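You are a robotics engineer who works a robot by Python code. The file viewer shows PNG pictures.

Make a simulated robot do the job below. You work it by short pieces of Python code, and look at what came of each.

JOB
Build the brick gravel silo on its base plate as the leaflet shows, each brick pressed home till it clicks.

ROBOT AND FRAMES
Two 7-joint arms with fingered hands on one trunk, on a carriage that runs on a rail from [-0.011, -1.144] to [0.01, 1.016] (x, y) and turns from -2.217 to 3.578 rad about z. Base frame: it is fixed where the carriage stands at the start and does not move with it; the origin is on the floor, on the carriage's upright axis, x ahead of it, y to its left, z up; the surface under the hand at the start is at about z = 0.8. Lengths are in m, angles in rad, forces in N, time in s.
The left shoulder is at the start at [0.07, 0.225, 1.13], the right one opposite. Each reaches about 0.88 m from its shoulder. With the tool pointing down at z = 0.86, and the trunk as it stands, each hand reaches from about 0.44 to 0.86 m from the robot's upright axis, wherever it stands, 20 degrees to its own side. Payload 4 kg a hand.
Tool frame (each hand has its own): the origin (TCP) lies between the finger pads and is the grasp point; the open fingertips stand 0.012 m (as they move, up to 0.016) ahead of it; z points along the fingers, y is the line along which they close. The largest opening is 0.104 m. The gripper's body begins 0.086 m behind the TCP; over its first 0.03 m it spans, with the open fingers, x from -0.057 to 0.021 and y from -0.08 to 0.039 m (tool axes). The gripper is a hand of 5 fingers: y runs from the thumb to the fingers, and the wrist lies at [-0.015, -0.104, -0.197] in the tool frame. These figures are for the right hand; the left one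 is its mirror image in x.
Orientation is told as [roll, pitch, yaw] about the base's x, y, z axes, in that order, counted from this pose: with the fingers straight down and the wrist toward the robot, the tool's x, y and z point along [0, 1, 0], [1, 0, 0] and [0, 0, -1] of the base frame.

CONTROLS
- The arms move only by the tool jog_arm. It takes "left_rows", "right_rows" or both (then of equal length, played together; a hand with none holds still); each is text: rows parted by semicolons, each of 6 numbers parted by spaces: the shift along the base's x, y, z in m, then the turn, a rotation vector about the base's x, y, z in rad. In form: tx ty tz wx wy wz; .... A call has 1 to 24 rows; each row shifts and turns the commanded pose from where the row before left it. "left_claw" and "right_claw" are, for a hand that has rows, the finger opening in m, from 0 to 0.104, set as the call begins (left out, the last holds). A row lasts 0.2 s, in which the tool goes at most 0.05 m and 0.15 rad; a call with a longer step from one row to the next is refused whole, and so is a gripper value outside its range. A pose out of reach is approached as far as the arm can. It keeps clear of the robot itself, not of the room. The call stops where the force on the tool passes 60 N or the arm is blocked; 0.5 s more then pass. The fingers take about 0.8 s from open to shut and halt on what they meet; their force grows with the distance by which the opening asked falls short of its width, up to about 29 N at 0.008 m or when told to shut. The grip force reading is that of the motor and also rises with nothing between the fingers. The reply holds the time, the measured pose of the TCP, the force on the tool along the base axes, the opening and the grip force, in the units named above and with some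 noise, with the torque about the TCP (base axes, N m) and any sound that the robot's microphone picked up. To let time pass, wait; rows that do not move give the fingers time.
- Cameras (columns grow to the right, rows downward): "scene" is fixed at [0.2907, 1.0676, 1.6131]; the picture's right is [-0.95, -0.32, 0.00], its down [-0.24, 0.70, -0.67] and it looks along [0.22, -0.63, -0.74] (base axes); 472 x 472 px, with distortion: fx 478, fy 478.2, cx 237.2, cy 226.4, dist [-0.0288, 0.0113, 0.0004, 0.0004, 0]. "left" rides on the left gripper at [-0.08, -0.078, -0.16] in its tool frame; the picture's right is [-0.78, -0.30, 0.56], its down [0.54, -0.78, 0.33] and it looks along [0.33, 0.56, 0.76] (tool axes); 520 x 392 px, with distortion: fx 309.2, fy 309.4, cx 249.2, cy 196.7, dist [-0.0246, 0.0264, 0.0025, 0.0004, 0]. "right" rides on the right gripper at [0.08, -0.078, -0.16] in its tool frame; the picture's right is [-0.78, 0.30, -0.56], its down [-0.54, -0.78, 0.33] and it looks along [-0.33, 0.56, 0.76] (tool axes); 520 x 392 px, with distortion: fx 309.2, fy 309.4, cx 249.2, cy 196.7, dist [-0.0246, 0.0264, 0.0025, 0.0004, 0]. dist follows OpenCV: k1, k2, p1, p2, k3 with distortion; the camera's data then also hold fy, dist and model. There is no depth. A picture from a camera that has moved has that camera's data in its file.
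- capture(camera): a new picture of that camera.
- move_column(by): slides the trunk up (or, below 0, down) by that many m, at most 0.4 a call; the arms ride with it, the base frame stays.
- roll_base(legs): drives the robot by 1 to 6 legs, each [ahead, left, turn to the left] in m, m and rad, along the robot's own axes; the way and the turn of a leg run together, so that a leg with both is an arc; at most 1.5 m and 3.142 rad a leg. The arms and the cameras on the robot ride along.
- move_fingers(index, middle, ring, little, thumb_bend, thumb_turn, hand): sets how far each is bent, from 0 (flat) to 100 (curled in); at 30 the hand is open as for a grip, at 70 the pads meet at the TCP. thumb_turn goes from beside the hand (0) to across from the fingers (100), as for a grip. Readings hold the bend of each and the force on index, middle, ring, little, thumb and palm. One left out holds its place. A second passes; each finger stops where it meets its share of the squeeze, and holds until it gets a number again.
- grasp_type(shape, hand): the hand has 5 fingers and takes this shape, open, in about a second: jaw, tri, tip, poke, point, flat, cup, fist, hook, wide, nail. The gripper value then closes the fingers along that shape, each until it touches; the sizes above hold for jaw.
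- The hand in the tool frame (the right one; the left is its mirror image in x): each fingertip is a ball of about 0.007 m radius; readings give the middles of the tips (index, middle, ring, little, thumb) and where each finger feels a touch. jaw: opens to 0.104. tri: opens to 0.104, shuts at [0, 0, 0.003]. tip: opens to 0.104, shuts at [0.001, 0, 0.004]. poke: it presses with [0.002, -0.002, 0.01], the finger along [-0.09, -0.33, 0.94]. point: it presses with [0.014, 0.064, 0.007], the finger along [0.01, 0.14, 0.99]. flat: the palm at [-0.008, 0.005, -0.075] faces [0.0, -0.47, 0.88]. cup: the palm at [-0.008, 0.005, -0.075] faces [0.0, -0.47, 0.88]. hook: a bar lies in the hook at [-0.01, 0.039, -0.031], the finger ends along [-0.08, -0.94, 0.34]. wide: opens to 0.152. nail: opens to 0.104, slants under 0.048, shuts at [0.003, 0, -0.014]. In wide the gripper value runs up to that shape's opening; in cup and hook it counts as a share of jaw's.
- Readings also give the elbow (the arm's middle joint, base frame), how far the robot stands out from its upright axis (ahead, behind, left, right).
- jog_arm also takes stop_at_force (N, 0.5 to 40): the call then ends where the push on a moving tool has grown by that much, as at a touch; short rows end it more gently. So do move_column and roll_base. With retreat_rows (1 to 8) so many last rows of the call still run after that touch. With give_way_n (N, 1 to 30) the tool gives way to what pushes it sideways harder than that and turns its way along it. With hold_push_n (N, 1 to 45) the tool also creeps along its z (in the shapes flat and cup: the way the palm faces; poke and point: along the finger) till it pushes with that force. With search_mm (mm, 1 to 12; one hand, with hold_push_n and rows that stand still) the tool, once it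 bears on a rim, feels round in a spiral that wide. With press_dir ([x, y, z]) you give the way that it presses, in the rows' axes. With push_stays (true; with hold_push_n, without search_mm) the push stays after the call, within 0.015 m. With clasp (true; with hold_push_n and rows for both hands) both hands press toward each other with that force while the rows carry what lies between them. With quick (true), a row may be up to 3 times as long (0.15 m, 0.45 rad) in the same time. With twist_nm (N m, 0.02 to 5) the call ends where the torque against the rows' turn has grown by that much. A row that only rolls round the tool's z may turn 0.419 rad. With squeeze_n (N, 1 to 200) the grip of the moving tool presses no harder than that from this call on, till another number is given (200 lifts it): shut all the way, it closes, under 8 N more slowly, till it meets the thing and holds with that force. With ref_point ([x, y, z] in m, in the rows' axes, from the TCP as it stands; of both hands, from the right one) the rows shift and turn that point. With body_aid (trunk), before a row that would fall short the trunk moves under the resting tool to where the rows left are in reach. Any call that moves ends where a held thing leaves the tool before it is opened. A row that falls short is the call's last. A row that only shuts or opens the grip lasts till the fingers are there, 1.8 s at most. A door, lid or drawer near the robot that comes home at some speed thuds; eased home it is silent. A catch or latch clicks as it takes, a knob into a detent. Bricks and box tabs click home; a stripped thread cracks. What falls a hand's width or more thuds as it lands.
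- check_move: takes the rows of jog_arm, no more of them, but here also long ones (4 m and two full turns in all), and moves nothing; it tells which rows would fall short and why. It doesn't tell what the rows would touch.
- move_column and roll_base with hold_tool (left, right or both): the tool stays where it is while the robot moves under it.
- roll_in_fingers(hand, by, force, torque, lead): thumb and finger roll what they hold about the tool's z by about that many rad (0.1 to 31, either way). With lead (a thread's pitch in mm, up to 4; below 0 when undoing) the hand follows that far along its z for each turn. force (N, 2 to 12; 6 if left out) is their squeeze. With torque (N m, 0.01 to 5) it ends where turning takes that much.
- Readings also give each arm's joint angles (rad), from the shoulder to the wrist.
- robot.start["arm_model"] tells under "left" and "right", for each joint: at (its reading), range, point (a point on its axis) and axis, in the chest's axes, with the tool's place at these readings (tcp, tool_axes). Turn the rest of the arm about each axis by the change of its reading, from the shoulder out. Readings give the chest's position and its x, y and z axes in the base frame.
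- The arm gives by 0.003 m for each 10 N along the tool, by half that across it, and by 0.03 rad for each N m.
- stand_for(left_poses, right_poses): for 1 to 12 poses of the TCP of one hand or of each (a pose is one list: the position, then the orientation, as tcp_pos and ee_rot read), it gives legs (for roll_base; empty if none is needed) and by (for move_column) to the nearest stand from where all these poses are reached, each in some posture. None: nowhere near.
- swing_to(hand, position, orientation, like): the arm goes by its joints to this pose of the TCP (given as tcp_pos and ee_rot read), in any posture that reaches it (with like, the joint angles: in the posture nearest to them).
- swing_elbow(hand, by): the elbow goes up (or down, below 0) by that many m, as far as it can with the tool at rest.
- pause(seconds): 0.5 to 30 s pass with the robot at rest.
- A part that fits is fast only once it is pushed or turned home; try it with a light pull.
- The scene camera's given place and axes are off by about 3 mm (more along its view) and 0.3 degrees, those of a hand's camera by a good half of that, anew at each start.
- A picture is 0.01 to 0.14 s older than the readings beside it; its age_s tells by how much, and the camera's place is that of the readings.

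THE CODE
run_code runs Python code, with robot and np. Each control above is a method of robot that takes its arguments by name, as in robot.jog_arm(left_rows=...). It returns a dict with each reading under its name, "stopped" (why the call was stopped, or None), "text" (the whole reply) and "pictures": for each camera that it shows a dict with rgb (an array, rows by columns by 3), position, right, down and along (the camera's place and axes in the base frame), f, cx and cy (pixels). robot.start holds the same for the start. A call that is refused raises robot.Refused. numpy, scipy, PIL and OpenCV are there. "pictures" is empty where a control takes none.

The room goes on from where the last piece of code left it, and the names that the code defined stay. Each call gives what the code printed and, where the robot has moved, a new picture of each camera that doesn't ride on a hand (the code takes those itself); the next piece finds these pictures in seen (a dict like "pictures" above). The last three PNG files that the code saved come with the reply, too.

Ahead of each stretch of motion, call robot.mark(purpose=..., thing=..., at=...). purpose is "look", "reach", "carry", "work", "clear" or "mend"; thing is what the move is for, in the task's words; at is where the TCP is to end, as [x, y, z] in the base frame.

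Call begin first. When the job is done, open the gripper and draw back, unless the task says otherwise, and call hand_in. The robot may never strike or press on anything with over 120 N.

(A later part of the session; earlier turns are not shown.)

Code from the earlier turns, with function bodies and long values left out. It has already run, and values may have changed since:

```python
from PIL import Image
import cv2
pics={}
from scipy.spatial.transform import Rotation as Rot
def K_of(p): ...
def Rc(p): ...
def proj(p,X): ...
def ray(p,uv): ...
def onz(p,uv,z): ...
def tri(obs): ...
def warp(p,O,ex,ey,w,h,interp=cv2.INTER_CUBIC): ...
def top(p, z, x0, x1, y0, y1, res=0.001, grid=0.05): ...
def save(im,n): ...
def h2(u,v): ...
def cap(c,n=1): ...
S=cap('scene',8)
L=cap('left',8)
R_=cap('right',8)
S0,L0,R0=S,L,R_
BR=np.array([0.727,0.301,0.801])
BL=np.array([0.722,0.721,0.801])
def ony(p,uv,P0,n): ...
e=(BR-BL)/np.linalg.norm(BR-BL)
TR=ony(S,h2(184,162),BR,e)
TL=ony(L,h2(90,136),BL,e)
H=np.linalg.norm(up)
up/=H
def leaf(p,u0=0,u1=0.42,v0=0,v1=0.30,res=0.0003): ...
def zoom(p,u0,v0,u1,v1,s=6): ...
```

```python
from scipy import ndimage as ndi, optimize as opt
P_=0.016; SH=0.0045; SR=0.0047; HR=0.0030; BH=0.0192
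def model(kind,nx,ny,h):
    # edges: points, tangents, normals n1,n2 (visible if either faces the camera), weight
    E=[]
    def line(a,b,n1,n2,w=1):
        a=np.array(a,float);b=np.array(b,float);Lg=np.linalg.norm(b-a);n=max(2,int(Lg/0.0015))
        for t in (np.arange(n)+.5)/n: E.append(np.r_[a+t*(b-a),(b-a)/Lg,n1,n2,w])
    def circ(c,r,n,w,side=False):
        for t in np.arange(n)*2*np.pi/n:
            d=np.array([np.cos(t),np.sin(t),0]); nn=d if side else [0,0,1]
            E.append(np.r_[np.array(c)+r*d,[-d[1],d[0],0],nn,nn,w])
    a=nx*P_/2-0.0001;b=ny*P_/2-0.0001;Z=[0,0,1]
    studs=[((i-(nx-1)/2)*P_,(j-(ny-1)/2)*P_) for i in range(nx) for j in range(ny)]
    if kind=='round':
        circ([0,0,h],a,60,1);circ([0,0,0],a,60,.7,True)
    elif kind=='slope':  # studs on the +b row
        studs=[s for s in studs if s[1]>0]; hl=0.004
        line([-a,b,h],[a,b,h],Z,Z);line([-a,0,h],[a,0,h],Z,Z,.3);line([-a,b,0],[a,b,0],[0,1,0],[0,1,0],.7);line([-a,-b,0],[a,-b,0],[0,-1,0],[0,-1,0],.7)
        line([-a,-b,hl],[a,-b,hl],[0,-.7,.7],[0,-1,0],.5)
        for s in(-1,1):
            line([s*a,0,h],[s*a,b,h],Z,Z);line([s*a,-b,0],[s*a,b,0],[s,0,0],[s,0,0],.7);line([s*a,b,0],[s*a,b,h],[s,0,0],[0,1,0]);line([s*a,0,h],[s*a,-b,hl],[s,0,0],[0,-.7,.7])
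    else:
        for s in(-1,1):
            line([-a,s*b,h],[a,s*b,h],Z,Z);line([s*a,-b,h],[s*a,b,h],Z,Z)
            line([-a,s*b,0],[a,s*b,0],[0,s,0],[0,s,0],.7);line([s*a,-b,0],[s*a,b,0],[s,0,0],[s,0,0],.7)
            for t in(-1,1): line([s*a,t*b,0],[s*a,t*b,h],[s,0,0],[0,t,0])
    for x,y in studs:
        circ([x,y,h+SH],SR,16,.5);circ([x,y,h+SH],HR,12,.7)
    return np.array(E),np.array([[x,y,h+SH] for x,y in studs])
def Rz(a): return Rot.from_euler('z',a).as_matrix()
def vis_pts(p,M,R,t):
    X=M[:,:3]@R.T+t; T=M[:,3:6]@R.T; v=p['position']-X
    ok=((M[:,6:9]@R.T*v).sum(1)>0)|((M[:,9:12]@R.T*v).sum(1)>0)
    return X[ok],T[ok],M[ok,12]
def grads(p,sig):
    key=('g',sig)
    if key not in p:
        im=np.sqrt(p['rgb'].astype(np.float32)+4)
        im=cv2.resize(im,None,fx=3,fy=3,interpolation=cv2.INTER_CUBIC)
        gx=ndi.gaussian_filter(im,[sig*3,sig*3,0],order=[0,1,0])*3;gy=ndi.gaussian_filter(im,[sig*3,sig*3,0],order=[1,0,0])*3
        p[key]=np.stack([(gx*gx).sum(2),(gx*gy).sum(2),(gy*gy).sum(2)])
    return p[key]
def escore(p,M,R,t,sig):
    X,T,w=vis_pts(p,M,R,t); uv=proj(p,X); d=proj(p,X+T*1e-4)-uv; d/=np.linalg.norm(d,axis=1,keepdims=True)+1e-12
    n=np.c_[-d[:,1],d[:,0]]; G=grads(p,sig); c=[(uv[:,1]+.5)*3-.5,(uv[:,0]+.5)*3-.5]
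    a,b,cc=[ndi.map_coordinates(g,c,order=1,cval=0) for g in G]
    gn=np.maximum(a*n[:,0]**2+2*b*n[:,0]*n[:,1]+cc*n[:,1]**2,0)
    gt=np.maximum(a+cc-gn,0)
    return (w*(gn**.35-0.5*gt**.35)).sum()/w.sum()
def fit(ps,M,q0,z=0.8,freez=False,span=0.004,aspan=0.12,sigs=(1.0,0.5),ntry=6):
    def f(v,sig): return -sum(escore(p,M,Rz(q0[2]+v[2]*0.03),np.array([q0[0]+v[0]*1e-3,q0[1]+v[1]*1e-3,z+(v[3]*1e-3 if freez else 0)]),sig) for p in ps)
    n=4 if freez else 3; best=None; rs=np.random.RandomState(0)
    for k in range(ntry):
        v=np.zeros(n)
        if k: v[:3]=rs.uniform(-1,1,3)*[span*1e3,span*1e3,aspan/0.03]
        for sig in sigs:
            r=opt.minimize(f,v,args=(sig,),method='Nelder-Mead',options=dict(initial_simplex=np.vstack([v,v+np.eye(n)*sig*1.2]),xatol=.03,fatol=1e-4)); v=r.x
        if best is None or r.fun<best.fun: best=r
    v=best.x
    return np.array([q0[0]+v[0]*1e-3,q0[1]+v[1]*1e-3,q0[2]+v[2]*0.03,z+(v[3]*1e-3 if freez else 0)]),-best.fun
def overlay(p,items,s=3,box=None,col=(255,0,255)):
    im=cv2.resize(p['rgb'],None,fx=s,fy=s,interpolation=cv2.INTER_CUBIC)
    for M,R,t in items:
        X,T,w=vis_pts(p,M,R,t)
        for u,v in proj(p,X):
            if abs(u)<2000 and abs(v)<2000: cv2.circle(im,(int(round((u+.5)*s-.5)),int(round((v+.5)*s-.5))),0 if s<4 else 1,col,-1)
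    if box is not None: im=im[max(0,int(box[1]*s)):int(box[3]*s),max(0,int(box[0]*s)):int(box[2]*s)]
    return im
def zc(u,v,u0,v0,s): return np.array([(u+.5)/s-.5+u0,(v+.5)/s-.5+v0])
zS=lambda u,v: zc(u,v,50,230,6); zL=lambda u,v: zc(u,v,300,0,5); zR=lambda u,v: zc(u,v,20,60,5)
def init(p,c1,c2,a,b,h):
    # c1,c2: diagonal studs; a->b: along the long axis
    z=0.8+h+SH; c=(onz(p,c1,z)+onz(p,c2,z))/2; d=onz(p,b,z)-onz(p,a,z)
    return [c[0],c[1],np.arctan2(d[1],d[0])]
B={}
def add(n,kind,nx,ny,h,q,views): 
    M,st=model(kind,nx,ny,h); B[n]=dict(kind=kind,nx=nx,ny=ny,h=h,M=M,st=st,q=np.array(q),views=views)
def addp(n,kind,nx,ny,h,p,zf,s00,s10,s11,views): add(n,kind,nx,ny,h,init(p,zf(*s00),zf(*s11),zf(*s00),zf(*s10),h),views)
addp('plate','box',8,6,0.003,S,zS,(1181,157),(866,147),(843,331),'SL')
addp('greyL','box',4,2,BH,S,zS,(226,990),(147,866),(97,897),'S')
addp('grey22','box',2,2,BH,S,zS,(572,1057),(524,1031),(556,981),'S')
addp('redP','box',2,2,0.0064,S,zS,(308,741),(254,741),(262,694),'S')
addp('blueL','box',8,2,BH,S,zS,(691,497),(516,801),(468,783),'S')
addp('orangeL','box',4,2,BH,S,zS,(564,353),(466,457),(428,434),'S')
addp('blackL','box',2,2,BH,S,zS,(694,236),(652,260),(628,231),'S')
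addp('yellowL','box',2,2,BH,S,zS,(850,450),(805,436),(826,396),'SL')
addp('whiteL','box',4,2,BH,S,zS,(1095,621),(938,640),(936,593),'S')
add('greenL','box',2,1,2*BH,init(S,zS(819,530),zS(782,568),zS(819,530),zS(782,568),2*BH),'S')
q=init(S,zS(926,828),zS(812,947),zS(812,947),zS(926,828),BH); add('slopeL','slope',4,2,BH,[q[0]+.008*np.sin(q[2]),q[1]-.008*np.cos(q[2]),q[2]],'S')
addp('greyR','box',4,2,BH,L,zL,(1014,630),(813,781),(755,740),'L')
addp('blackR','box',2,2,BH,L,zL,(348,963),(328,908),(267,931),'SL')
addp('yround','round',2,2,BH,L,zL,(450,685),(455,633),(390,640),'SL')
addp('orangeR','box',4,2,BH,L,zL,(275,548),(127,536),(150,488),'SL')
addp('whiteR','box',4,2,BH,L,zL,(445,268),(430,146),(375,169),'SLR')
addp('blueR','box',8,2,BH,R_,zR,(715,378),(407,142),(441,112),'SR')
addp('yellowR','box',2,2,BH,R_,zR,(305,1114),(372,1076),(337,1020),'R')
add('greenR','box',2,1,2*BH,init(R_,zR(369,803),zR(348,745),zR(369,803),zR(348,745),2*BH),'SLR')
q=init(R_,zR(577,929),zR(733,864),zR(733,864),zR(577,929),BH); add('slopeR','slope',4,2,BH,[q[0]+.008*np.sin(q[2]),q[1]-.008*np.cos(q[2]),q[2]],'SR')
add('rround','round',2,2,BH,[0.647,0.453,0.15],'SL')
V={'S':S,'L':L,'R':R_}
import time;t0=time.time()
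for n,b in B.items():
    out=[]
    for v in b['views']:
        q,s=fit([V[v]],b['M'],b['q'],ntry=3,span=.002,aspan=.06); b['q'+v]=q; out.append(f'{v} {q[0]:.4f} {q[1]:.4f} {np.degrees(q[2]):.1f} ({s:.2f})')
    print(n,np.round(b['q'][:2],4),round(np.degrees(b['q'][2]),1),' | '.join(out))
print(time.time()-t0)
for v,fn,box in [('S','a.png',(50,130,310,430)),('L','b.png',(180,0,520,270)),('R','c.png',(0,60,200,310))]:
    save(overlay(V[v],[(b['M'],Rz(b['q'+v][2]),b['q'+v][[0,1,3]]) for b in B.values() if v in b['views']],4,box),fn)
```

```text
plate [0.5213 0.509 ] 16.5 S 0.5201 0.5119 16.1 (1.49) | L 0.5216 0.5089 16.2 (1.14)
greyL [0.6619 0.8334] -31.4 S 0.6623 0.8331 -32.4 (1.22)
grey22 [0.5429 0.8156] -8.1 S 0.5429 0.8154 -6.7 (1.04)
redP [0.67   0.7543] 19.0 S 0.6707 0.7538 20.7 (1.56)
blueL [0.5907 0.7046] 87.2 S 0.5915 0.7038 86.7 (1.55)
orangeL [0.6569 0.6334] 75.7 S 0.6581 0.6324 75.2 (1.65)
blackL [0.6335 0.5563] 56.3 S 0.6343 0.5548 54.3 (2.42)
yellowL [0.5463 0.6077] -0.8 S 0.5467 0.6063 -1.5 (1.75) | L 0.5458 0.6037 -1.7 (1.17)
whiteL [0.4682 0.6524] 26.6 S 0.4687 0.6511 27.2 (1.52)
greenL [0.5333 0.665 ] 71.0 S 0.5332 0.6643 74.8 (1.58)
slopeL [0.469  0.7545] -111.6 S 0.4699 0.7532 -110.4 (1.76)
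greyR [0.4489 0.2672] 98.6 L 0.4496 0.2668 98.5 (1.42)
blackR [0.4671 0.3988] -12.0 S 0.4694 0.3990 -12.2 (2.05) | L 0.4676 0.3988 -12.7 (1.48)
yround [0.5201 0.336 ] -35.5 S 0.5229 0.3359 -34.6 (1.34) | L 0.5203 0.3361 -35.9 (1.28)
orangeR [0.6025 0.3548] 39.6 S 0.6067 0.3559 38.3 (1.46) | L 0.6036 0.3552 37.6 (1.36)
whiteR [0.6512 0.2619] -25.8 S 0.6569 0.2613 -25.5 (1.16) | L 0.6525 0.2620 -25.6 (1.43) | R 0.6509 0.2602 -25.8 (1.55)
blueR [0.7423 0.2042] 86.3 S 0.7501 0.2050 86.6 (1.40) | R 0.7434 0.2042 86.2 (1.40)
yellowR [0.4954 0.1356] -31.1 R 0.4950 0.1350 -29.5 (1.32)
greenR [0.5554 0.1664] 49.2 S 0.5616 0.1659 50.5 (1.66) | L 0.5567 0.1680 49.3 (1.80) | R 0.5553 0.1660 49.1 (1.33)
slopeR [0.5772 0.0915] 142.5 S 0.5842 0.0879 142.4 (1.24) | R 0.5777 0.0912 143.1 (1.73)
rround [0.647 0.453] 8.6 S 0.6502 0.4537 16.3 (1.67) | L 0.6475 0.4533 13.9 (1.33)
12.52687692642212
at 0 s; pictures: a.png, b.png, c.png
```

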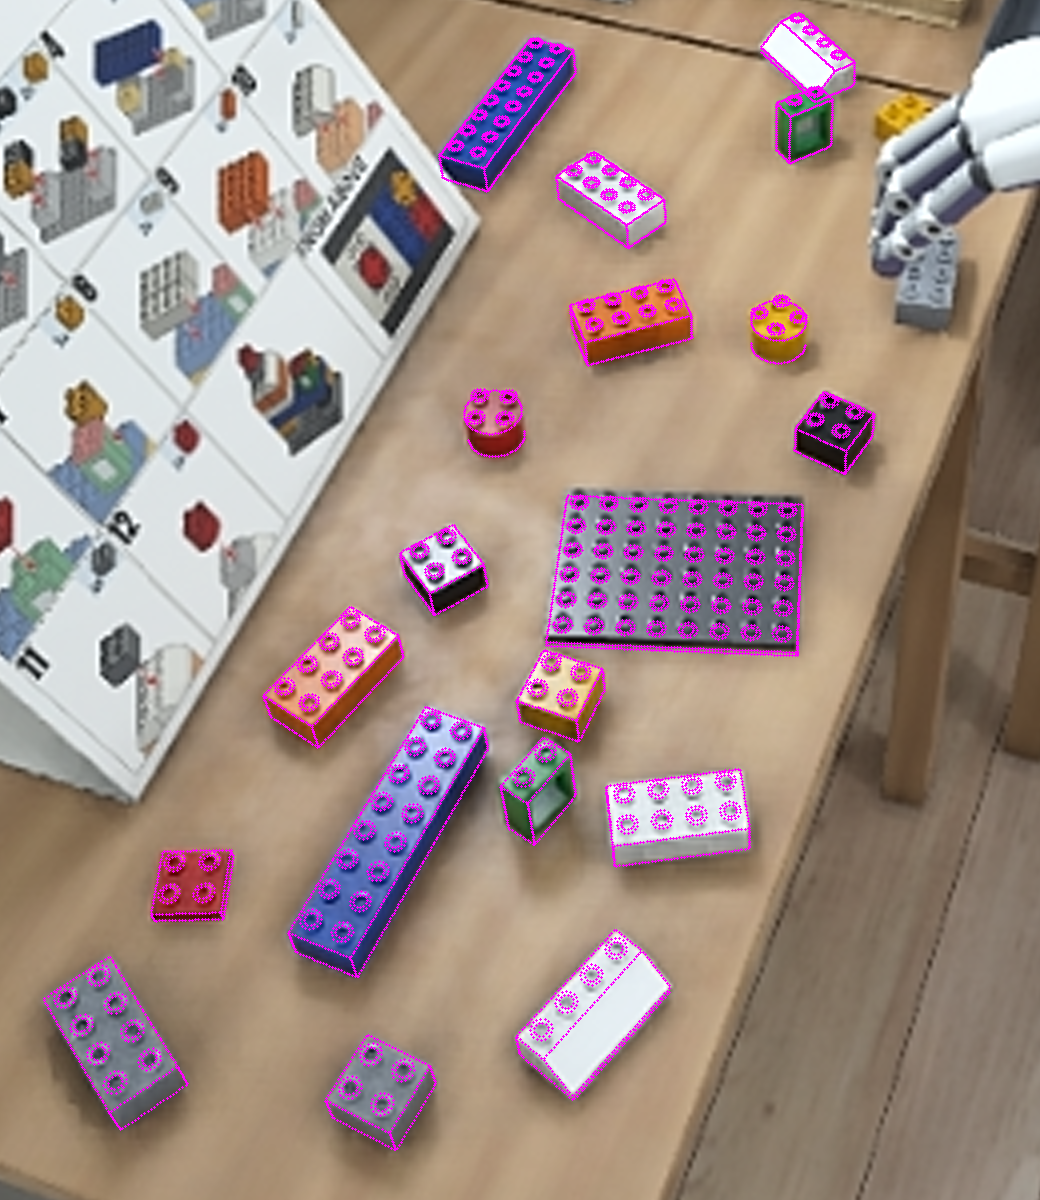

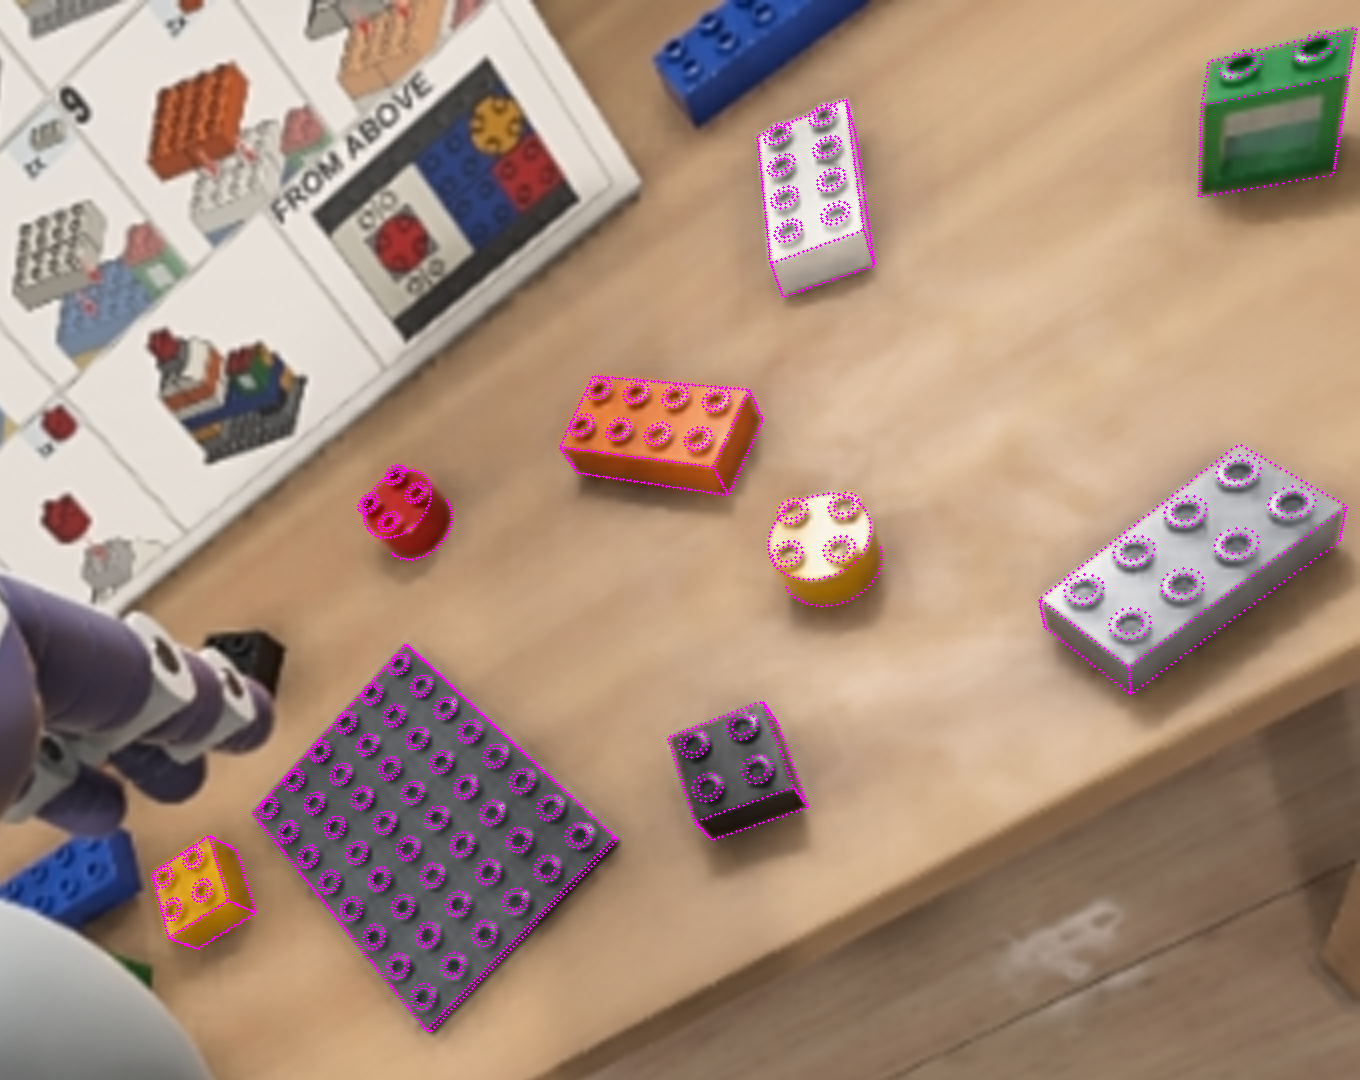

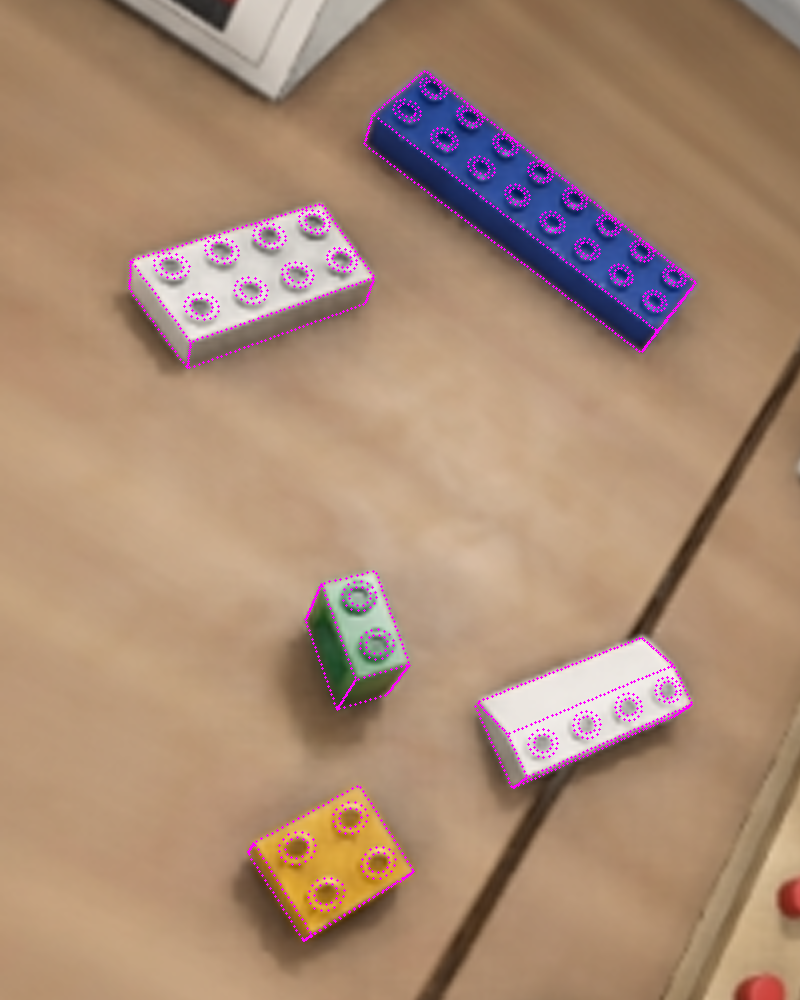

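```python
AM=robot.start['arm_model']
R0t=np.array([[0,1,0],[1,0,0],[0,0,-1.]]).T
def fk(h,q):
    m=AM[h]; R=np.eye(3);t=np.zeros(3); pts=[];axs=[]
    for a,p,d in zip(m['axis'],m['point'],np.array(q)-m['at']):
        a=np.array(a);a=a/np.linalg.norm(a);p=np.array(p)
        pts.append(R@p+t);axs.append(R@a)
        Ri=Rot.from_rotvec(a*d).as_matrix(); t=t+R@(p-Ri@p); R=R@Ri
    return R@np.array(m['tcp'])+t,R@np.array(m['tool_axes']).T,np.array(pts),np.array(axs)
def ik(h,pos,Rt,q0,it=60):
    lim=np.array(AM[h]['range']);q=np.array(q0,float)
    for _ in range(it):
        p,R,pts,axs=fk(h,q); e=np.r_[pos-p,0.3*Rot.from_matrix(Rt@R.T).as_rotvec()]
        J=np.vstack([np.cross(axs,p-pts).T,0.3*axs.T])
        mid=lim.mean(1);hw=(lim[:,1]-lim[:,0])/2; s=(q-mid)/hw
        Jp=J.T@np.linalg.inv(J@J.T+1e-4*np.eye(6))
        dq=Jp@e+(np.eye(7)-Jp@J)@(-0.15*s**5)
        dq*=min(1,0.3/np.abs(dq).max()); q=np.clip(q+dq,lim[:,0]+.02,lim[:,1]-.02)
    p,R,pts,axs=fk(h,q); e=np.r_[pos-p,0.3*Rot.from_matrix(Rt@R.T).as_rotvec()]
    return q,np.linalg.norm(e),np.minimum(q-lim[:,0],lim[:,1]-q).min(),pts[3]
def Rtool(psi): return Rz(np.radians(psi))@R0t
cases={'left':[('greyL',.662,.833,58),('greyL',.662,.833,-32),('blackL',.634,.555,-36),('blackL',.634,.555,54),('blueL',.591,.704,-93),('greenL',.533,.664,74),('greenL',.533,.664,-106),('slopeL',.47,.753,-110),('whiteL',.469,.651,-63),('near',.475,.5,16),('far',.567,.53,16),('near',.475,.5,-74),('far',.567,.53,-74)],
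'right':[('greyR',.45,.267,8),('yelR',.495,.135,-30),('yelR',.495,.135,60),('blueR',.743,.204,-4),('blueR',.743,.204,86),('slopeR',.578,.091,143),('slopeR',.578,.091,-37),('near',.475,.49,16),('far',.567,.52,16),('mid',.52,.5,106),('far',.567,.52,106),('far',.567,.52,-74),('rround',.647,.453,14)]}
for by,cz in [(0.47,1.13),(0.47,1.25)]:
  print('---',by,cz)
  for h in cases:
    for n,x,y,psi in cases[h]:
        q=np.array(AM[h]['at']); p0=fk(h,q)[0]; pg=np.array([x,y-by,0.812-cz])
        for s in np.linspace(0,1,6)[1:]: q,e,mg,el=ik(h,p0+(pg-p0)*s,Rtool(psi*s),q,12 if s<1 else 40)
        print(h,n,psi,f'err {e:.4f} margin {mg:.2f}',np.round(q,2),'elbow',np.round(el+[0,by,cz],2))
```

```text
--- 0.47 1.13
left greyL 58 err 0.0885 margin 0.02 [-1.13  2.55  0.58  1.37  1.33 -1.    2.  ] elbow [0.34 0.88 1.24]
left greyL -32 err 0.1218 margin 0.02 [-1.13  2.3   0.68  1.27  2.51 -0.43 -0.75] elbow [0.29 0.94 1.22]
left blackL -36 err 0.1462 margin 0.02 [-1.13  2.55  0.74  1.58  1.33 -0.3   0.79] elbow [0.34 0.87 1.24]
left blackL 54 err 0.2759 margin 0.02 [-1.13  2.55  0.9   1.56  1.32 -1.34  2.4 ] elbow [0.34 0.87 1.24]
left blueL -93 err 0.1455 margin 0.02 [-1.13  2.45  0.78  1.29  2.74 -0.93 -1.66] elbow [0.32 0.9  1.23]
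left greenL 74 err 0.1335 margin 0.02 [-1.13  2.55  0.8   1.8   1.4  -1.43  2.7 ] elbow [0.34 0.87 1.24]
left greenL -106 err 0.1106 margin 0.02 [-1.13  2.46  0.77  1.47  2.69 -0.92 -1.72] elbow [0.32 0.9  1.23]
left slopeL -110 err 0.0392 margin 0.02 [-1.13  2.24  0.63  1.6   2.62 -0.99 -1.88] elbow [0.28 0.95 1.21]
left whiteL -63 err 0.0001 margin 0.06 [-1.1   2.31  0.53  2.01  1.92 -0.21 -0.39] elbow [0.29 0.94 1.22]
left near 16 err 0.2128 margin 0.02 [-1.13  2.55  0.93  2.14  0.91 -1.34  2.39] elbow [0.34 0.87 1.24]
left far 16 err 0.1970 margin 0.02 [-1.13  2.55  0.88  1.88  0.95 -1.14  2.13] elbow [0.34 0.87 1.24]
left near -74 err 0.1214 margin 0.02 [-1.11  2.55  0.53  1.93  0.86  0.03  0.94] elbow [0.33 0.88 1.24]
left far -74 err 0.1458 margin 0.02 [-1.13  2.55  0.85  1.61  2.35 -0.4  -0.78] elbow [0.34 0.87 1.24]
right greyR 8 err 0.0001 margin 0.20 [ 1.2   1.12 -1.61  2.31 -2.57  1.15 -1.87] elbow [ 0.22 -0.05  1.07]
right yelR -30 err 0.0001 margin 0.35 [ 1.31  1.21 -1.68  2.13 -2.51  1.32 -1.5 ] elbow [ 0.2  -0.07  1.09]
right yelR 60 err 0.2907 margin 0.02 [ 0.8   1.23 -0.95  1.69 -1.37  0.99 -2.98] elbow [ 0.17 -0.07  1.05]
right blueR -4 err 0.0000 margin 0.68 [ 1.47  0.61 -1.78  1.11 -2.    0.79 -2.32] elbow [0.36 0.07 1.1 ]
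right blueR 86 err 0.5226 margin 0.02 [ 1.36  0.28 -1.05  0.35 -1.39  1.43 -2.98] elbow [0.4  0.17 1.07]
right slopeR 143 err 0.8261 margin 0.02 [ 1.34  0.33 -1.17  0.22 -1.57  1.95 -2.98] elbow [0.39 0.15 1.06]
right slopeR -37 err 0.0000 margin 0.47 [ 1.4   1.09 -1.71  1.79 -2.39  1.24 -1.56] elbow [ 0.24 -0.05  1.1 ]
right near 16 err 0.0000 margin 0.41 [ 1.52  0.36 -1.91  2.01 -2.45  1.23 -1.52] elbow [0.39 0.14 1.11]
right far 16 err 0.0000 margin 0.55 [ 1.53  0.25 -1.88  1.65 -2.32  1.06 -1.73] elbow [0.4  0.18 1.11]
right mid 106 err 0.3452 margin 0.02 [ 1.11  0.26 -1.18  1.29 -1.54  1.3  -2.98] elbow [0.37 0.18 0.99]
right far 106 err 0.4014 margin 0.02 [ 1.18  0.08 -1.14  0.91 -1.53  1.35 -2.98] elbow [0.39 0.24 1.01]
right far -74 err 0.0001 margin 0.17 [ 1.55 -0.23 -1.98  1.   -1.74  1.75 -0.62] elbow [0.4  0.34 1.12]
right rround 14 err 0.0000 margin 0.65 [ 1.51  0.34 -1.84  1.44 -2.21  0.92 -1.98] elbow [0.4  0.15 1.1 ]
--- 0.47 1.25
left greyL 58 err 0.2365 margin 0.02 [-1.13  2.55  0.48  1.32  1.21 -0.83  2.23] elbow [0.34 0.88 1.36]
left greyL -32 err 0.2939 margin 0.02 [-1.13  2.27  0.72  1.29  2.65 -0.25 -0.97] elbow [0.28 0.95 1.33]
left blackL -36 err 0.2829 margin 0.02 [-1.13  2.55  0.64  1.55  0.41 -0.23  1.68] elbow [0.34 0.88 1.36]
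left blackL 54 err 0.3750 margin 0.02 [-1.13  2.55  0.78  1.57  1.18 -1.21  2.61] elbow [0.34 0.87 1.36]
left blueL -93 err 0.2774 margin 0.02 [-1.13  2.48  0.72  1.27  2.84 -0.76 -1.85] elbow [0.33 0.89 1.35]
left greenL 74 err 0.2561 margin 0.02 [-1.13  2.55  0.69  1.75  1.26 -1.27  2.87] elbow [0.34 0.88 1.36]
left greenL -106 err 0.2430 margin 0.02 [-1.13  2.51  0.7   1.43  2.77 -0.75 -1.9 ] elbow [0.33 0.88 1.36]
left slopeL -110 err 0.0000 margin 0.58 [ 0.65  0.86 -0.87  1.39  1.69 -1.43 -1.65] elbow [0.22 0.94 1.07]
left whiteL -63 err 0.0000 margin 0.71 [ 0.37  0.81 -0.71  1.8   1.16 -0.98 -0.55] elbow [0.17 0.93 1.03]
left near 16 err 0.3409 margin 0.02 [-1.13  2.55  0.78  2.12  0.65 -1.35  2.62] elbow [0.34 0.87 1.36]
left far 16 err 0.3209 margin 0.02 [-1.13  2.55  0.74  1.86  0.7  -1.1   2.39] elbow [0.34 0.87 1.36]
left near -74 err 0.2408 margin 0.02 [-1.13  2.55  0.66  1.85  0.26 -0.1   1.29] elbow [0.34 0.88 1.36]
left far -74 err 0.2608 margin 0.02 [-1.13  2.55  0.56  1.54  0.44  0.2   1.17] elbow [0.34 0.88 1.36]
right greyR 8 err 0.0132 margin 0.02 [ 0.81  1.01 -1.51  2.08 -2.84  1.   -1.84] elbow [ 0.21 -0.03  1.12]
right yelR -30 err 0.0001 margin 0.10 [ 1.05  1.09 -1.71  1.92 -2.76  1.16 -1.34] elbow [ 0.22 -0.05  1.16]
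right yelR 60 err 0.3502 margin 0.02 [ 0.55  1.04 -0.84  1.47 -1.46  0.9  -2.98] elbow [ 0.18 -0.04  1.1 ]
right blueR -4 err 0.0000 margin 0.68 [ 1.27  0.48 -1.83  0.84 -2.03  0.57 -2.32] elbow [0.37 0.11 1.15]
right blueR 86 err 0.5576 margin 0.02 [ 1.18  0.29 -1.06  0.39 -1.35  1.33 -2.98] elbow [0.38 0.16 1.13]
right slopeR 143 err 0.8128 margin 0.02 [ 1.18  0.33 -1.22  0.35 -1.53  1.71 -2.98] elbow [0.37 0.15 1.13]
right slopeR -37 err 0.0001 margin 0.29 [ 1.17  0.97 -1.75  1.59 -2.57  1.05 -1.42] elbow [ 0.26 -0.02  1.17]
right near 16 err 0.0001 margin 0.14 [ 1.25  0.33 -1.97  1.81 -2.72  1.13 -1.49] elbow [0.38 0.15 1.14]
right far 16 err 0.0001 margin 0.32 [ 1.28  0.19 -1.93  1.44 -2.54  0.94 -1.68] elbow [0.39 0.2  1.15]
right mid 106 err 0.4252 margin 0.02 [ 1.    0.16 -1.25  0.99 -1.55  1.16 -2.98] elbow [0.36 0.21 1.07]
right far 106 err 0.5546 margin 0.02 [ 1.14 -0.2  -1.17  0.2  -1.43  1.23 -2.98] elbow [0.37 0.33 1.12]
right far -74 err 0.0001 margin 0.09 [ 1.23 -0.31 -1.93  0.7  -2.03  1.65 -0.7 ] elbow [0.37 0.37 1.14]
right rround 14 err 0.0000 margin 0.47 [ 1.29  0.26 -1.89  1.23 -2.39  0.76 -1.92] elbow [0.39 0.18 1.15]
at 0 s; pictures: none, as the robot has not moved
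```

```python
import itertools
def sols(h,pg,psi,n=14,seed=0):
    lim=np.array(AM[h]['range']);rs=np.random.RandomState(seed);out=[]
    for k in range(n):
        q0=rs.uniform(lim[:,0]*.7,lim[:,1]*.7); q0[3]=1.5
        q,e,mg,el=ik(h,pg,Rtool(psi),q0,70)
        if e<0.001 and not any(np.abs(q-o[0]).max()<0.5 for o in out): out.append((q,mg,el))
    return sorted(out,key=lambda o:-o[1])
by,cz=0.47,1.2
t0=time.time()
for h in ['left','right']:
    sg=1 if h=='left' else -1
    for psi in [-140,-105,-74,-35,16,60,106,140]:
        for q,mg,el in sols(h,np.array([.52,.51-by,.83-cz]),psi):
            print(h,psi,f'{mg:.2f}',np.round(q,2),np.round(el+[0,by,cz],2))
print(time.time()-t0)
```

```text
left -140 0.63 [ 1.32  0.31 -1.68  1.12 -1.05  1.38  1.38] [0.39 0.78 1.12]
left -140 0.48 [ 1.16  0.31 -1.37  1.12  1.83 -1.53 -1.7 ] [0.37 0.78 1.07]
left -105 0.86 [ 1.32  0.51 -1.7   1.41 -1.14  0.94  1.97] [0.37 0.84 1.12]
left -105 0.71 [ 0.93  0.45 -1.09  1.41  1.55 -1.3  -1.09] [0.33 0.83 1.02]
left -105 0.69 [ 0.92  0.44 -1.07  1.41 -1.61  1.32  2.05] [0.33 0.82 1.02]
left -74 0.72 [ 0.64  0.41 -0.76  1.66  1.06 -1.29 -0.53] [0.27 0.82 0.95]
left -74 0.44 [ 0.58  0.35 -0.65  1.66 -2.15  1.36  2.56] [0.26 0.8  0.94]
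left -74 0.18 [ 1.39  0.61 -1.84  1.66 -1.56  0.59  2.83] [0.35 0.87 1.14]
left -35 0.65 [ 0.53  0.4  -0.79  1.86  0.51 -1.3   0.28] [0.24 0.81 0.93]
left -35 0.65 [ 0.97  0.61 -1.36  1.86  0.66 -1.04  0.7 ] [0.31 0.87 1.04]
left -35 0.42 [ 1.29  0.61 -1.77  1.86 -2.44  0.86 -2.17] [0.35 0.87 1.12]
left 16 0.45 [ 1.49  0.32 -2.02  1.83 -2.41  1.39 -1.09] [0.4  0.78 1.16]
left 16 0.41 [ 1.14  0.4  -1.61  1.83  0.5  -1.6   1.76] [0.36 0.81 1.06]
left 16 0.31 [ 0.34  0.01 -0.65  1.83 -0.3  -1.69  0.84] [0.2  0.69 0.89]
left 60 0.40 [ 1.56  0.07 -2.09  1.55 -1.93  1.6  -0.52] [0.41 0.7  1.19]
left 60 0.21 [ 1.37  0.15 -1.84  1.55  0.99 -1.8   2.52] [0.4  0.73 1.13]
left 60 0.07 [ 0.37 -0.31 -0.5   1.55 -0.78 -1.94  1.3 ] [0.2  0.58 0.91]
left 106 0.25 [ 1.5  -0.04 -2.04  1.16 -1.51  1.75 -0.1 ] [0.41 0.66 1.17]
left 140 0.20 [ 1.43 -0.03 -1.96  0.93 -1.29  1.81  0.25] [0.4  0.66 1.15]
left 140 0.13 [ 1.37 -0.01 -1.83  0.93  1.73 -1.87 -2.87] [0.4  0.67 1.13]
right -140 0.09 [ 1.33 -0.31 -1.85  0.54 -1.4   1.91  0.18] [0.38 0.37 1.12]
right -140 0.04 [ 1.3  -0.3  -1.75  0.54  1.63 -1.94 -2.96] [0.38 0.36 1.11]
right -105 0.13 [ 1.41 -0.27 -1.98  0.86 -1.56  1.83 -0.17] [0.39 0.35 1.14]
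right -105 0.03 [ 1.35 -0.25 -1.85  0.86  1.45 -1.9   2.97] [0.39 0.35 1.12]
right -74 0.22 [ 1.48 -0.19 -2.02  1.18 -1.77  1.72 -0.44] [0.4  0.33 1.16]
right -74 0.16 [ 1.36 -0.14 -1.84  1.18  1.17 -1.85  2.66] [0.4  0.31 1.12]
right -35 0.37 [ 1.53 -0.03 -2.05  1.53 -2.11  1.51 -0.81] [0.41 0.27 1.18]
right -35 0.28 [ 1.28  0.05 -1.75  1.53  0.74 -1.73  2.16] [0.39 0.25 1.1 ]
right -35 0.15 [ 0.46 -0.22 -0.77  1.53 -0.49 -1.85  1.23] [0.23 0.33 0.91]
right -35 0.04 [ 0.34 -0.36 -0.6   1.53  2.42  1.74 -2.08] [0.19 0.38 0.91]
right 16 0.70 [ 1.05  0.33 -1.5   1.76  0.47 -1.31  1.22] [0.36 0.15 1.04]
right 16 0.53 [ 0.57  0.15 -0.92  1.76  0.14 -1.47  0.7 ] [0.26 0.21 0.92]
right 16 0.36 [ 1.41  0.28 -1.91  1.76 -2.5   1.11 -1.6 ] [0.4  0.17 1.14]
right 60 0.83 [ 1.04  0.43 -1.39  1.66  0.98 -0.92  0.18] [0.35 0.12 1.04]
right 60 0.63 [ 0.62  0.23 -0.81  1.66  0.73 -1.27 -0.17] [0.28 0.18 0.94]
right 60 0.45 [ 1.58  0.33 -2.12  1.66 -2.03  0.43 -2.53] [0.4  0.15 1.19]
right 60 0.19 [ 0.49  0.08 -0.6   1.66 -2.55  1.4   2.81] [0.25 0.23 0.91]
right 106 0.71 [ 1.36  0.3  -1.78  1.3  -1.1   0.88  2.03] [0.39 0.16 1.13]
right 106 0.66 [ 0.98  0.26 -1.15  1.3  -1.65  1.26  2.12] [0.35 0.17 1.02]
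right 106 0.66 [ 0.96  0.26 -1.12  1.3   1.47 -1.28 -1.02] [0.35 0.18 1.02]
right 140 0.51 [ 1.31  0.11 -1.67  0.96 -1.05  1.36  1.42] [0.4  0.23 1.11]
right 140 0.49 [ 1.16  0.1  -1.35  0.96  1.78 -1.51 -1.66] [0.38 0.23 1.07]
10.116546630859375
at 0 s; pictures: none, as the robot has not moved
```

```python
QF={'left':np.array([0.97,0.61,-1.36,1.86,0.66,-1.04,0.7]),'right':np.array([1.05,0.33,-1.5,1.76,0.47,-1.31,1.22])}
PS0={'left':-35,'right':16}
def solveF(h,x,y,z,psi,by,cz):
    q=QF[h].copy(); p0=fk(h,q)[0]; pg=np.array([x,y-by,z-cz])
    for s in np.linspace(0,1,5)[1:]: q,e,mg,el=ik(h,p0+(pg-p0)*s,Rtool(PS0[h]+(psi-PS0[h])*s),q,10 if s<1 else 40)
    return q,e,mg,el+[0,by,cz]
cases={'left':[('greyL',.662,.833,.81,58),('greyL',.662,.833,.81,-32),('blackL',.634,.555,.81,-36),('blueL',.591,.704,.81,-93),('blueL',.591,.704,.81,-3),('greenL',.533,.664,.81,74),('greenL',.533,.664,.81,-106),('slopeL',.47,.753,.81,-110),('near',.475,.51,.83,16),('far',.567,.54,.83,16),('top',.55,.52,.97,16),('top',.55,.52,.95,-74),('far',.567,.53,.82,-74)],
'right':[('greyR',.45,.267,.81,8),('yelR',.495,.135,.81,-30),('blueR',.743,.204,.81,-4),('blueR',.743,.204,.81,86),('slopeR',.578,.091,.81,143),('greenR',.555,.166,.83,49),('near',.475,.48,.82,16),('far',.567,.51,.83,16),('mid',.52,.5,.85,106),('far',.567,.52,.93,106),('top',.55,.52,.98,16)]}
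for by,cz in [(0.47,1.13),(0.47,1.2),(0.42,1.13),(0.52,1.13)]:
  print('---',by,cz)
  for h in cases:
    print(h,' '.join(f"{n}{psi}:{(lambda r: ('%.2f'%r[2]) if r[1]<.001 else 'X')(solveF(h,x,y,z,psi,by,cz))}" for n,x,y,z,psi in cases[h]))
```

```text
--- 0.47 1.13
left greyL58:0.45 greyL-32:1.09 blackL-36:0.97 blueL-93:0.64 blueL-3:0.69 greenL74:0.15 greenL-106:0.63 slopeL-110:0.59 near16:0.25 far16:0.40 top16:0.42 top-74:0.81 far-74:0.96
right greyR8:0.21 yelR-30:0.39 blueR-4:0.99 blueR86:X slopeR143:0.08 greenR49:0.83 near16:0.48 far16:0.68 mid106:0.76 far106:0.63 top16:0.61
--- 0.47 1.2
left greyL58:0.55 greyL-32:1.06 blackL-36:0.92 blueL-93:0.70 blueL-3:0.79 greenL74:0.06 greenL-106:0.69 slopeL-110:0.66 near16:0.24 far16:0.45 top16:0.38 top-74:0.85 far-74:0.96
right greyR8:0.33 yelR-30:0.50 blueR-4:0.93 blueR86:X slopeR143:X greenR49:0.92 near16:0.57 far16:0.69 mid106:0.74 far106:0.62 top16:0.62
--- 0.42 1.13
left greyL58:0.52 greyL-32:1.05 blackL-36:0.98 blueL-93:0.59 blueL-3:0.72 greenL74:0.15 greenL-106:0.58 slopeL-110:0.53 near16:0.27 far16:0.44 top16:0.42 top-74:0.79 far-74:0.94
right greyR8:0.22 yelR-30:0.36 blueR-4:0.91 blueR86:X slopeR143:0.14 greenR49:0.77 near16:0.53 far16:0.57 mid106:0.63 far106:0.49 top16:0.56
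--- 0.52 1.13
left greyL58:0.39 greyL-32:1.10 blackL-36:0.85 blueL-93:0.69 blueL-3:0.69 greenL74:0.17 greenL-106:0.67 slopeL-110:0.64 near16:0.25 far16:0.37 top16:0.42 top-74:0.82 far-74:0.88
right greyR8:0.22 yelR-30:0.44 blueR-4:1.03 blueR86:X slopeR143:X greenR49:0.92 near16:0.39 far16:0.71 mid106:0.74 far106:0.61 top16:0.62
at 0 s; pictures: none, as the robot has not moved
```

```python
robot.mark(purpose='reach',thing='grey 2x4 brick',at=[0.4986,0.523,1.0817])
r=robot.roll_base(legs=[[0,0.45,0]])
print(r['text'])
L1=cap('left',8);R1=cap('right',8);S1=cap('scene',4)
save(leaf(R1),'a.png');save(overlay(R1,[],2),'b.png');save(overlay(L1,[],2),'c.png')
```

```text
clock: 3.1
left_tcp_pos: [0.3648, 0.9083, 1.0396]
left_ee_rot: [0.001, -0.001, -0.006]
left_wrist_force: [-0.5, -0.4, -0.3]
left_moment: [-0.04, 0.03, 0.01]
left_finger_gap: 0.1038
left_grasp_force: 0.0
left_shape: jaw
left_bend: [30.0, 30.0, 30.0, 30.0, 30.0, 97.0]
left_finger forces: [0.1, 0.0, 0.1, 0.0, 0.0, 0.1]
left_fingertips: [[-0.0057, 0.0584, 0.0029], [0.0108, 0.0583, 0.0041], [0.0275, 0.0596, -0.0003], [0.0435, 0.0568, -0.0191], [-0.0002, -0.0591, 0.002]]
left_joint angles: [-0.546, 1.182, 1.208, 2.21, 1.452, -1.648, 0.272]
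left_elbow: [0.0246, 0.9899, 1.0311]
right_tcp_pos: [0.5014, 0.5168, 1.083]
right_ee_rot: [0.001, 0.001, -0.003]
right_wrist_force: [-0.2, -1.6, -0.4]
right_moment: [-0.06, 0.01, 0.0]
right_finger_gap: 0.1036
right_grasp_force: 0.0
right_shape: jaw
right_bend: [30.0, 30.0, 30.0, 30.0, 30.0, 97.0]
right_finger forces: [0.0, 0.0, 0.1, 0.0, 0.0, 0.0]
right_fingertips: [[0.0056, 0.0582, 0.0027], [-0.0108, 0.0595, 0.0049], [-0.0276, 0.0588, 0.0003], [-0.0431, 0.0581, -0.0186], [-0.0003, -0.0591, 0.0021]]
right_joint angles: [1.937, 0.166, -1.501, 1.745, -1.838, 1.639, -1.581]
right_elbow: [0.3886, 0.1804, 1.2536]
trunk travel left (down, up): [-0.625, 0.315]
robot x, y, heading: [0.0031, 0.4464, -0.004]
stands out: [0.574, 0.228, 0.793, 1.809]
chest position: [0.0043, 0.445, 1.1296]
chest axes: [[1.0, -0.0037, 0.0001], [0.0037, 1.0, -0.0006], [-0.0001, 0.0006, 1.0]]
at 3 s; pictures: scene, a.png, b.png, c.png
```

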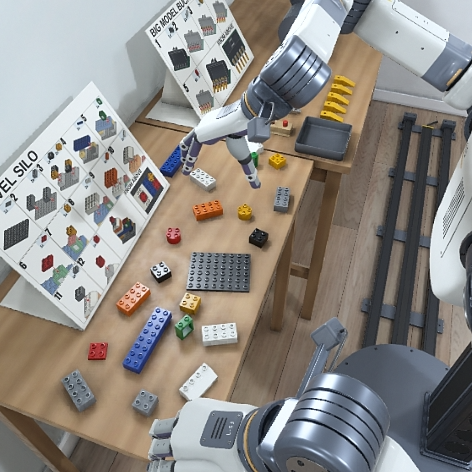

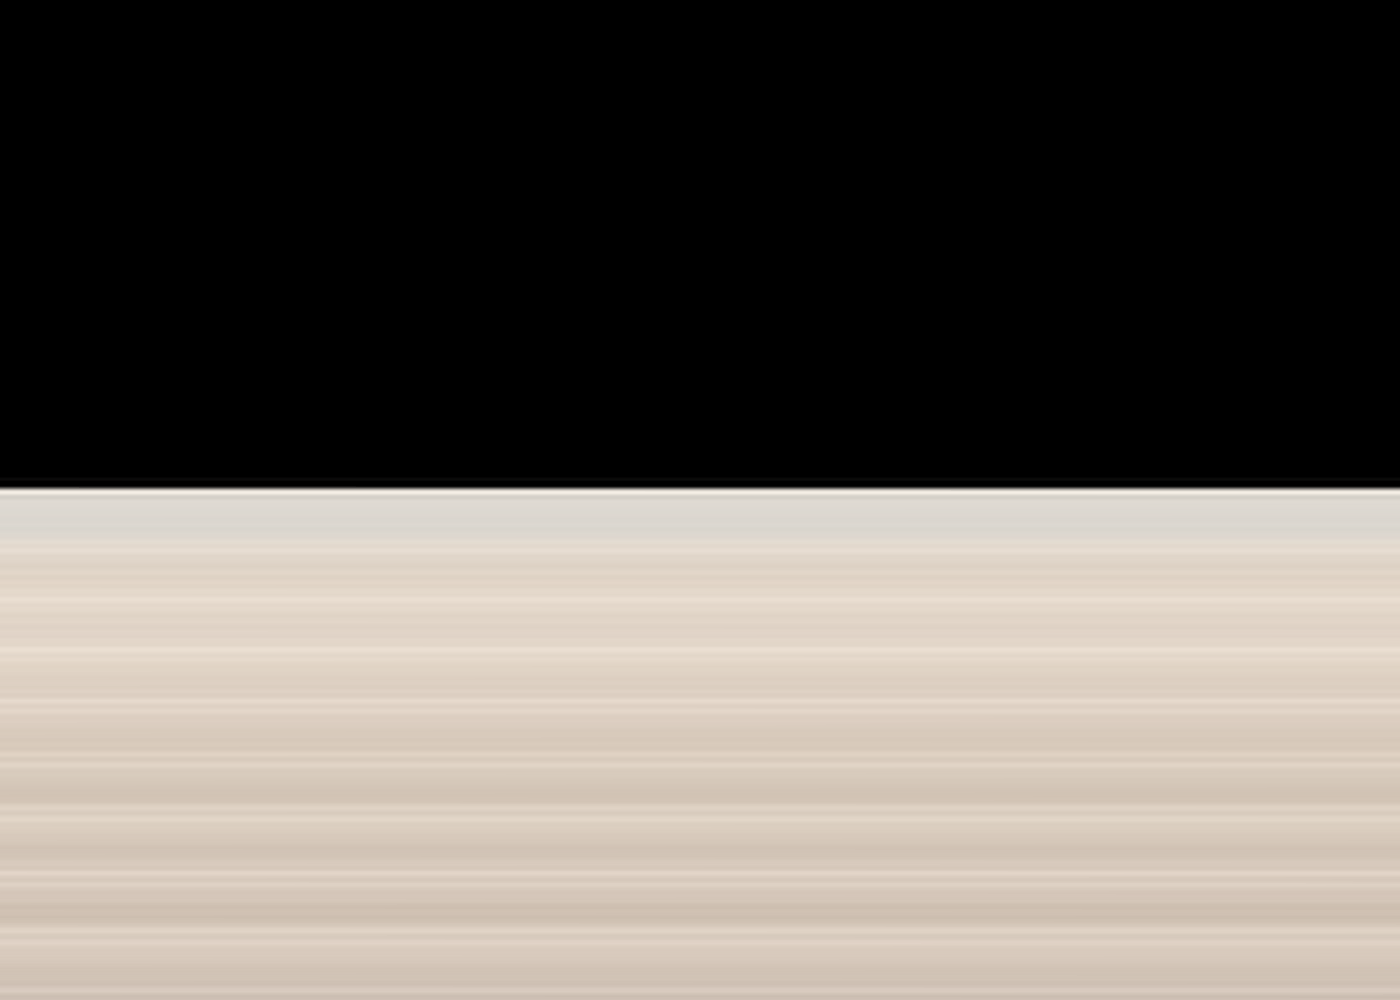

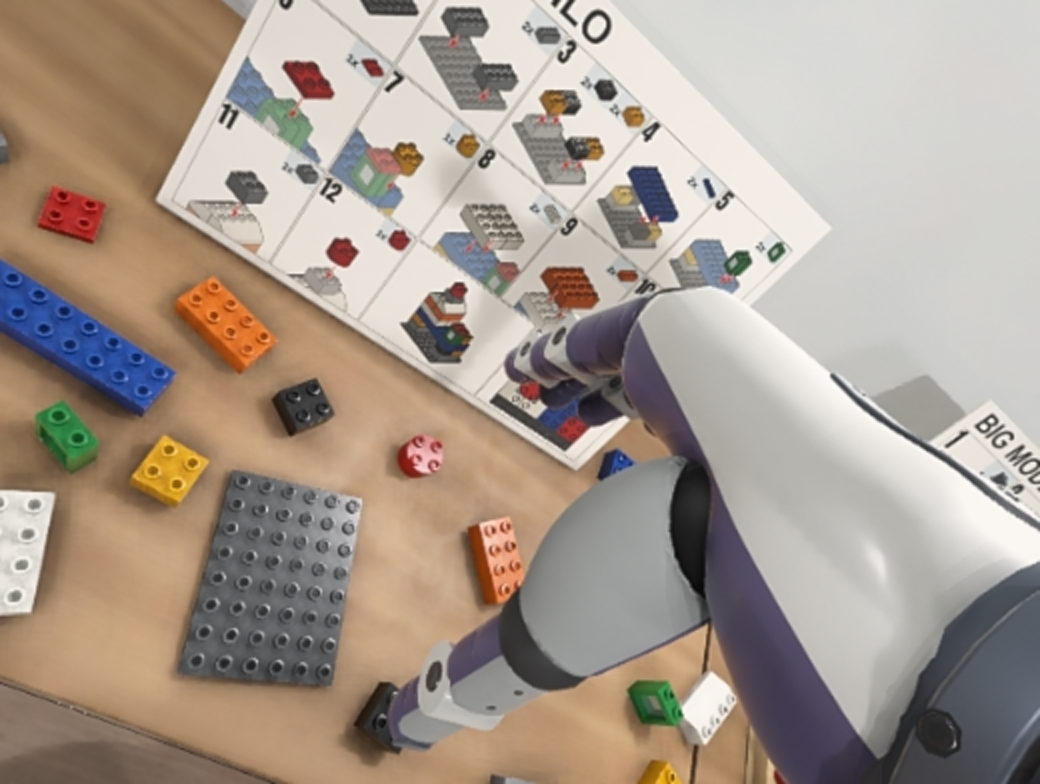

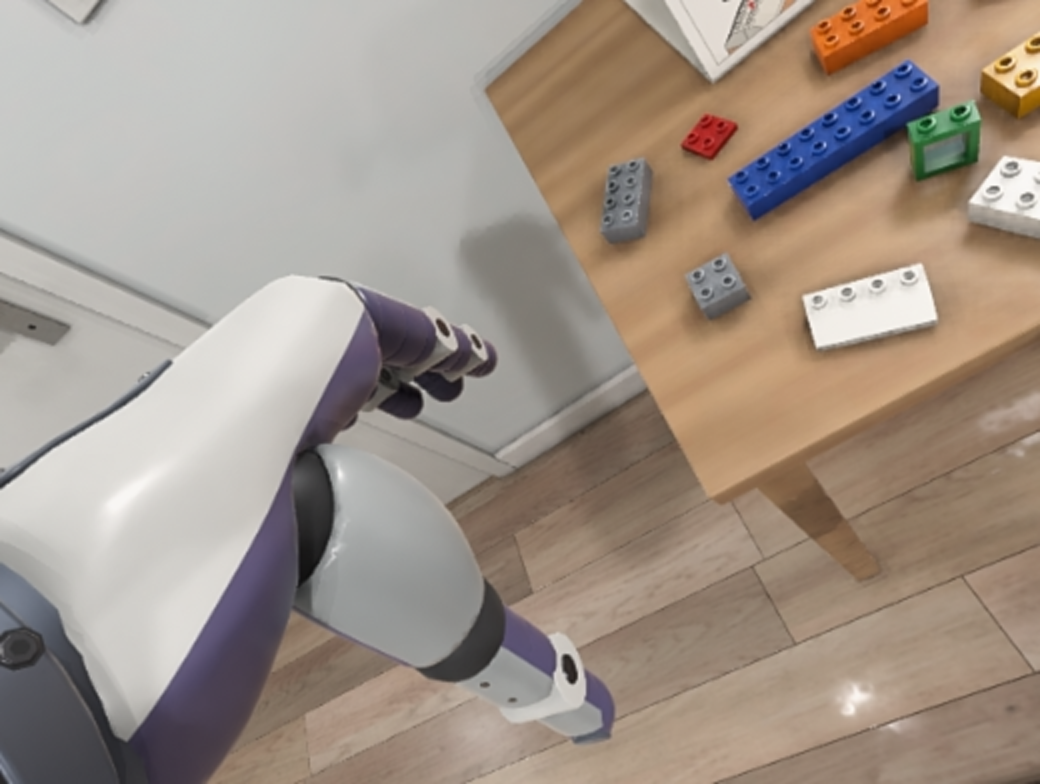

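```python
LE=(BR-BL)/np.linalg.norm(BR-BL); LUP=up.copy(); LH=float(H); LO=BL+LUP*LH
def leaf(p,u0=0,u1=0.42,v0=0,v1=0.30,res=0.0003):
    return warp(p,LO+LE*u0-LUP*v0,LE*res,-LUP*res,int((u1-u0)/res),int((v1-v0)/res),cv2.INTER_LANCZOS4)
save(leaf(R1),'a.png')
for n in ['plate','redP','blueL','orangeL','blackL','yellowL','greenL','rround']:
    q,s=fit([R1],B[n]['M'],B[n]['q'],ntry=4,span=.002,aspan=.06); B[n]['qR1']=q; print('R1',n,np.round(q[:2],4),round(np.degrees(q[2]),1),round(s,2))
for n in ['greyL','redP','blueL','grey22','slopeL','greenL']:
    q,s=fit([L1],B[n]['M'],B[n]['q'],ntry=4,span=.002,aspan=.06); B[n]['qL1']=q; print('L1',n,np.round(q[:2],4),round(np.degrees(q[2]),1),round(s,2))
def crop(p,X,r=30,s=8):
    u,v=np.round(proj(p,X)).astype(int); im=cv2.copyMakeBorder(p['rgb'],r,r,r,r,cv2.BORDER_CONSTANT)
    return cv2.resize(im[v:v+2*r,u:u+2*r],None,fx=s,fy=s,interpolation=cv2.INTER_CUBIC)
gl=[.533,.664,.82];gr=[.556,.166,.82]
save(np.vstack([np.hstack([crop(p,gl,25) for p in (S0,L1,R1)]),np.hstack([crop(p,gr,25) for p in (S0,L0,R1)])]),'b.png')
```

```text
R1 plate [0.5177 0.5066] 16.1 1.04
R1 redP [0.6669 0.748 ] 20.3 1.34
R1 blueL [0.5882 0.7064] 86.4 0.53
R1 orangeL [0.6551 0.6341] 74.5 0.62
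R1 blackL [0.6332 0.5575] 56.6 0.58
R1 yellowL [0.543  0.6029] -2.1 1.45
R1 greenL [0.5304 0.6597] 65.7 0.93
R1 rround [0.6446 0.4525] 15.5 1.44
L1 greyL [0.6584 0.8284] -32.3 0.85
L1 redP [0.6668 0.7499] 20.4 1.45
L1 blueL [0.5873 0.7005] 86.4 1.43
L1 grey22 [0.5399 0.8111] -7.2 1.07
L1 slopeL [0.467  0.7504] -111.4 1.68
L1 greenL [0.5303 0.6614] 67.1 1.56
at 3 s; pictures: a.png, b.png
```

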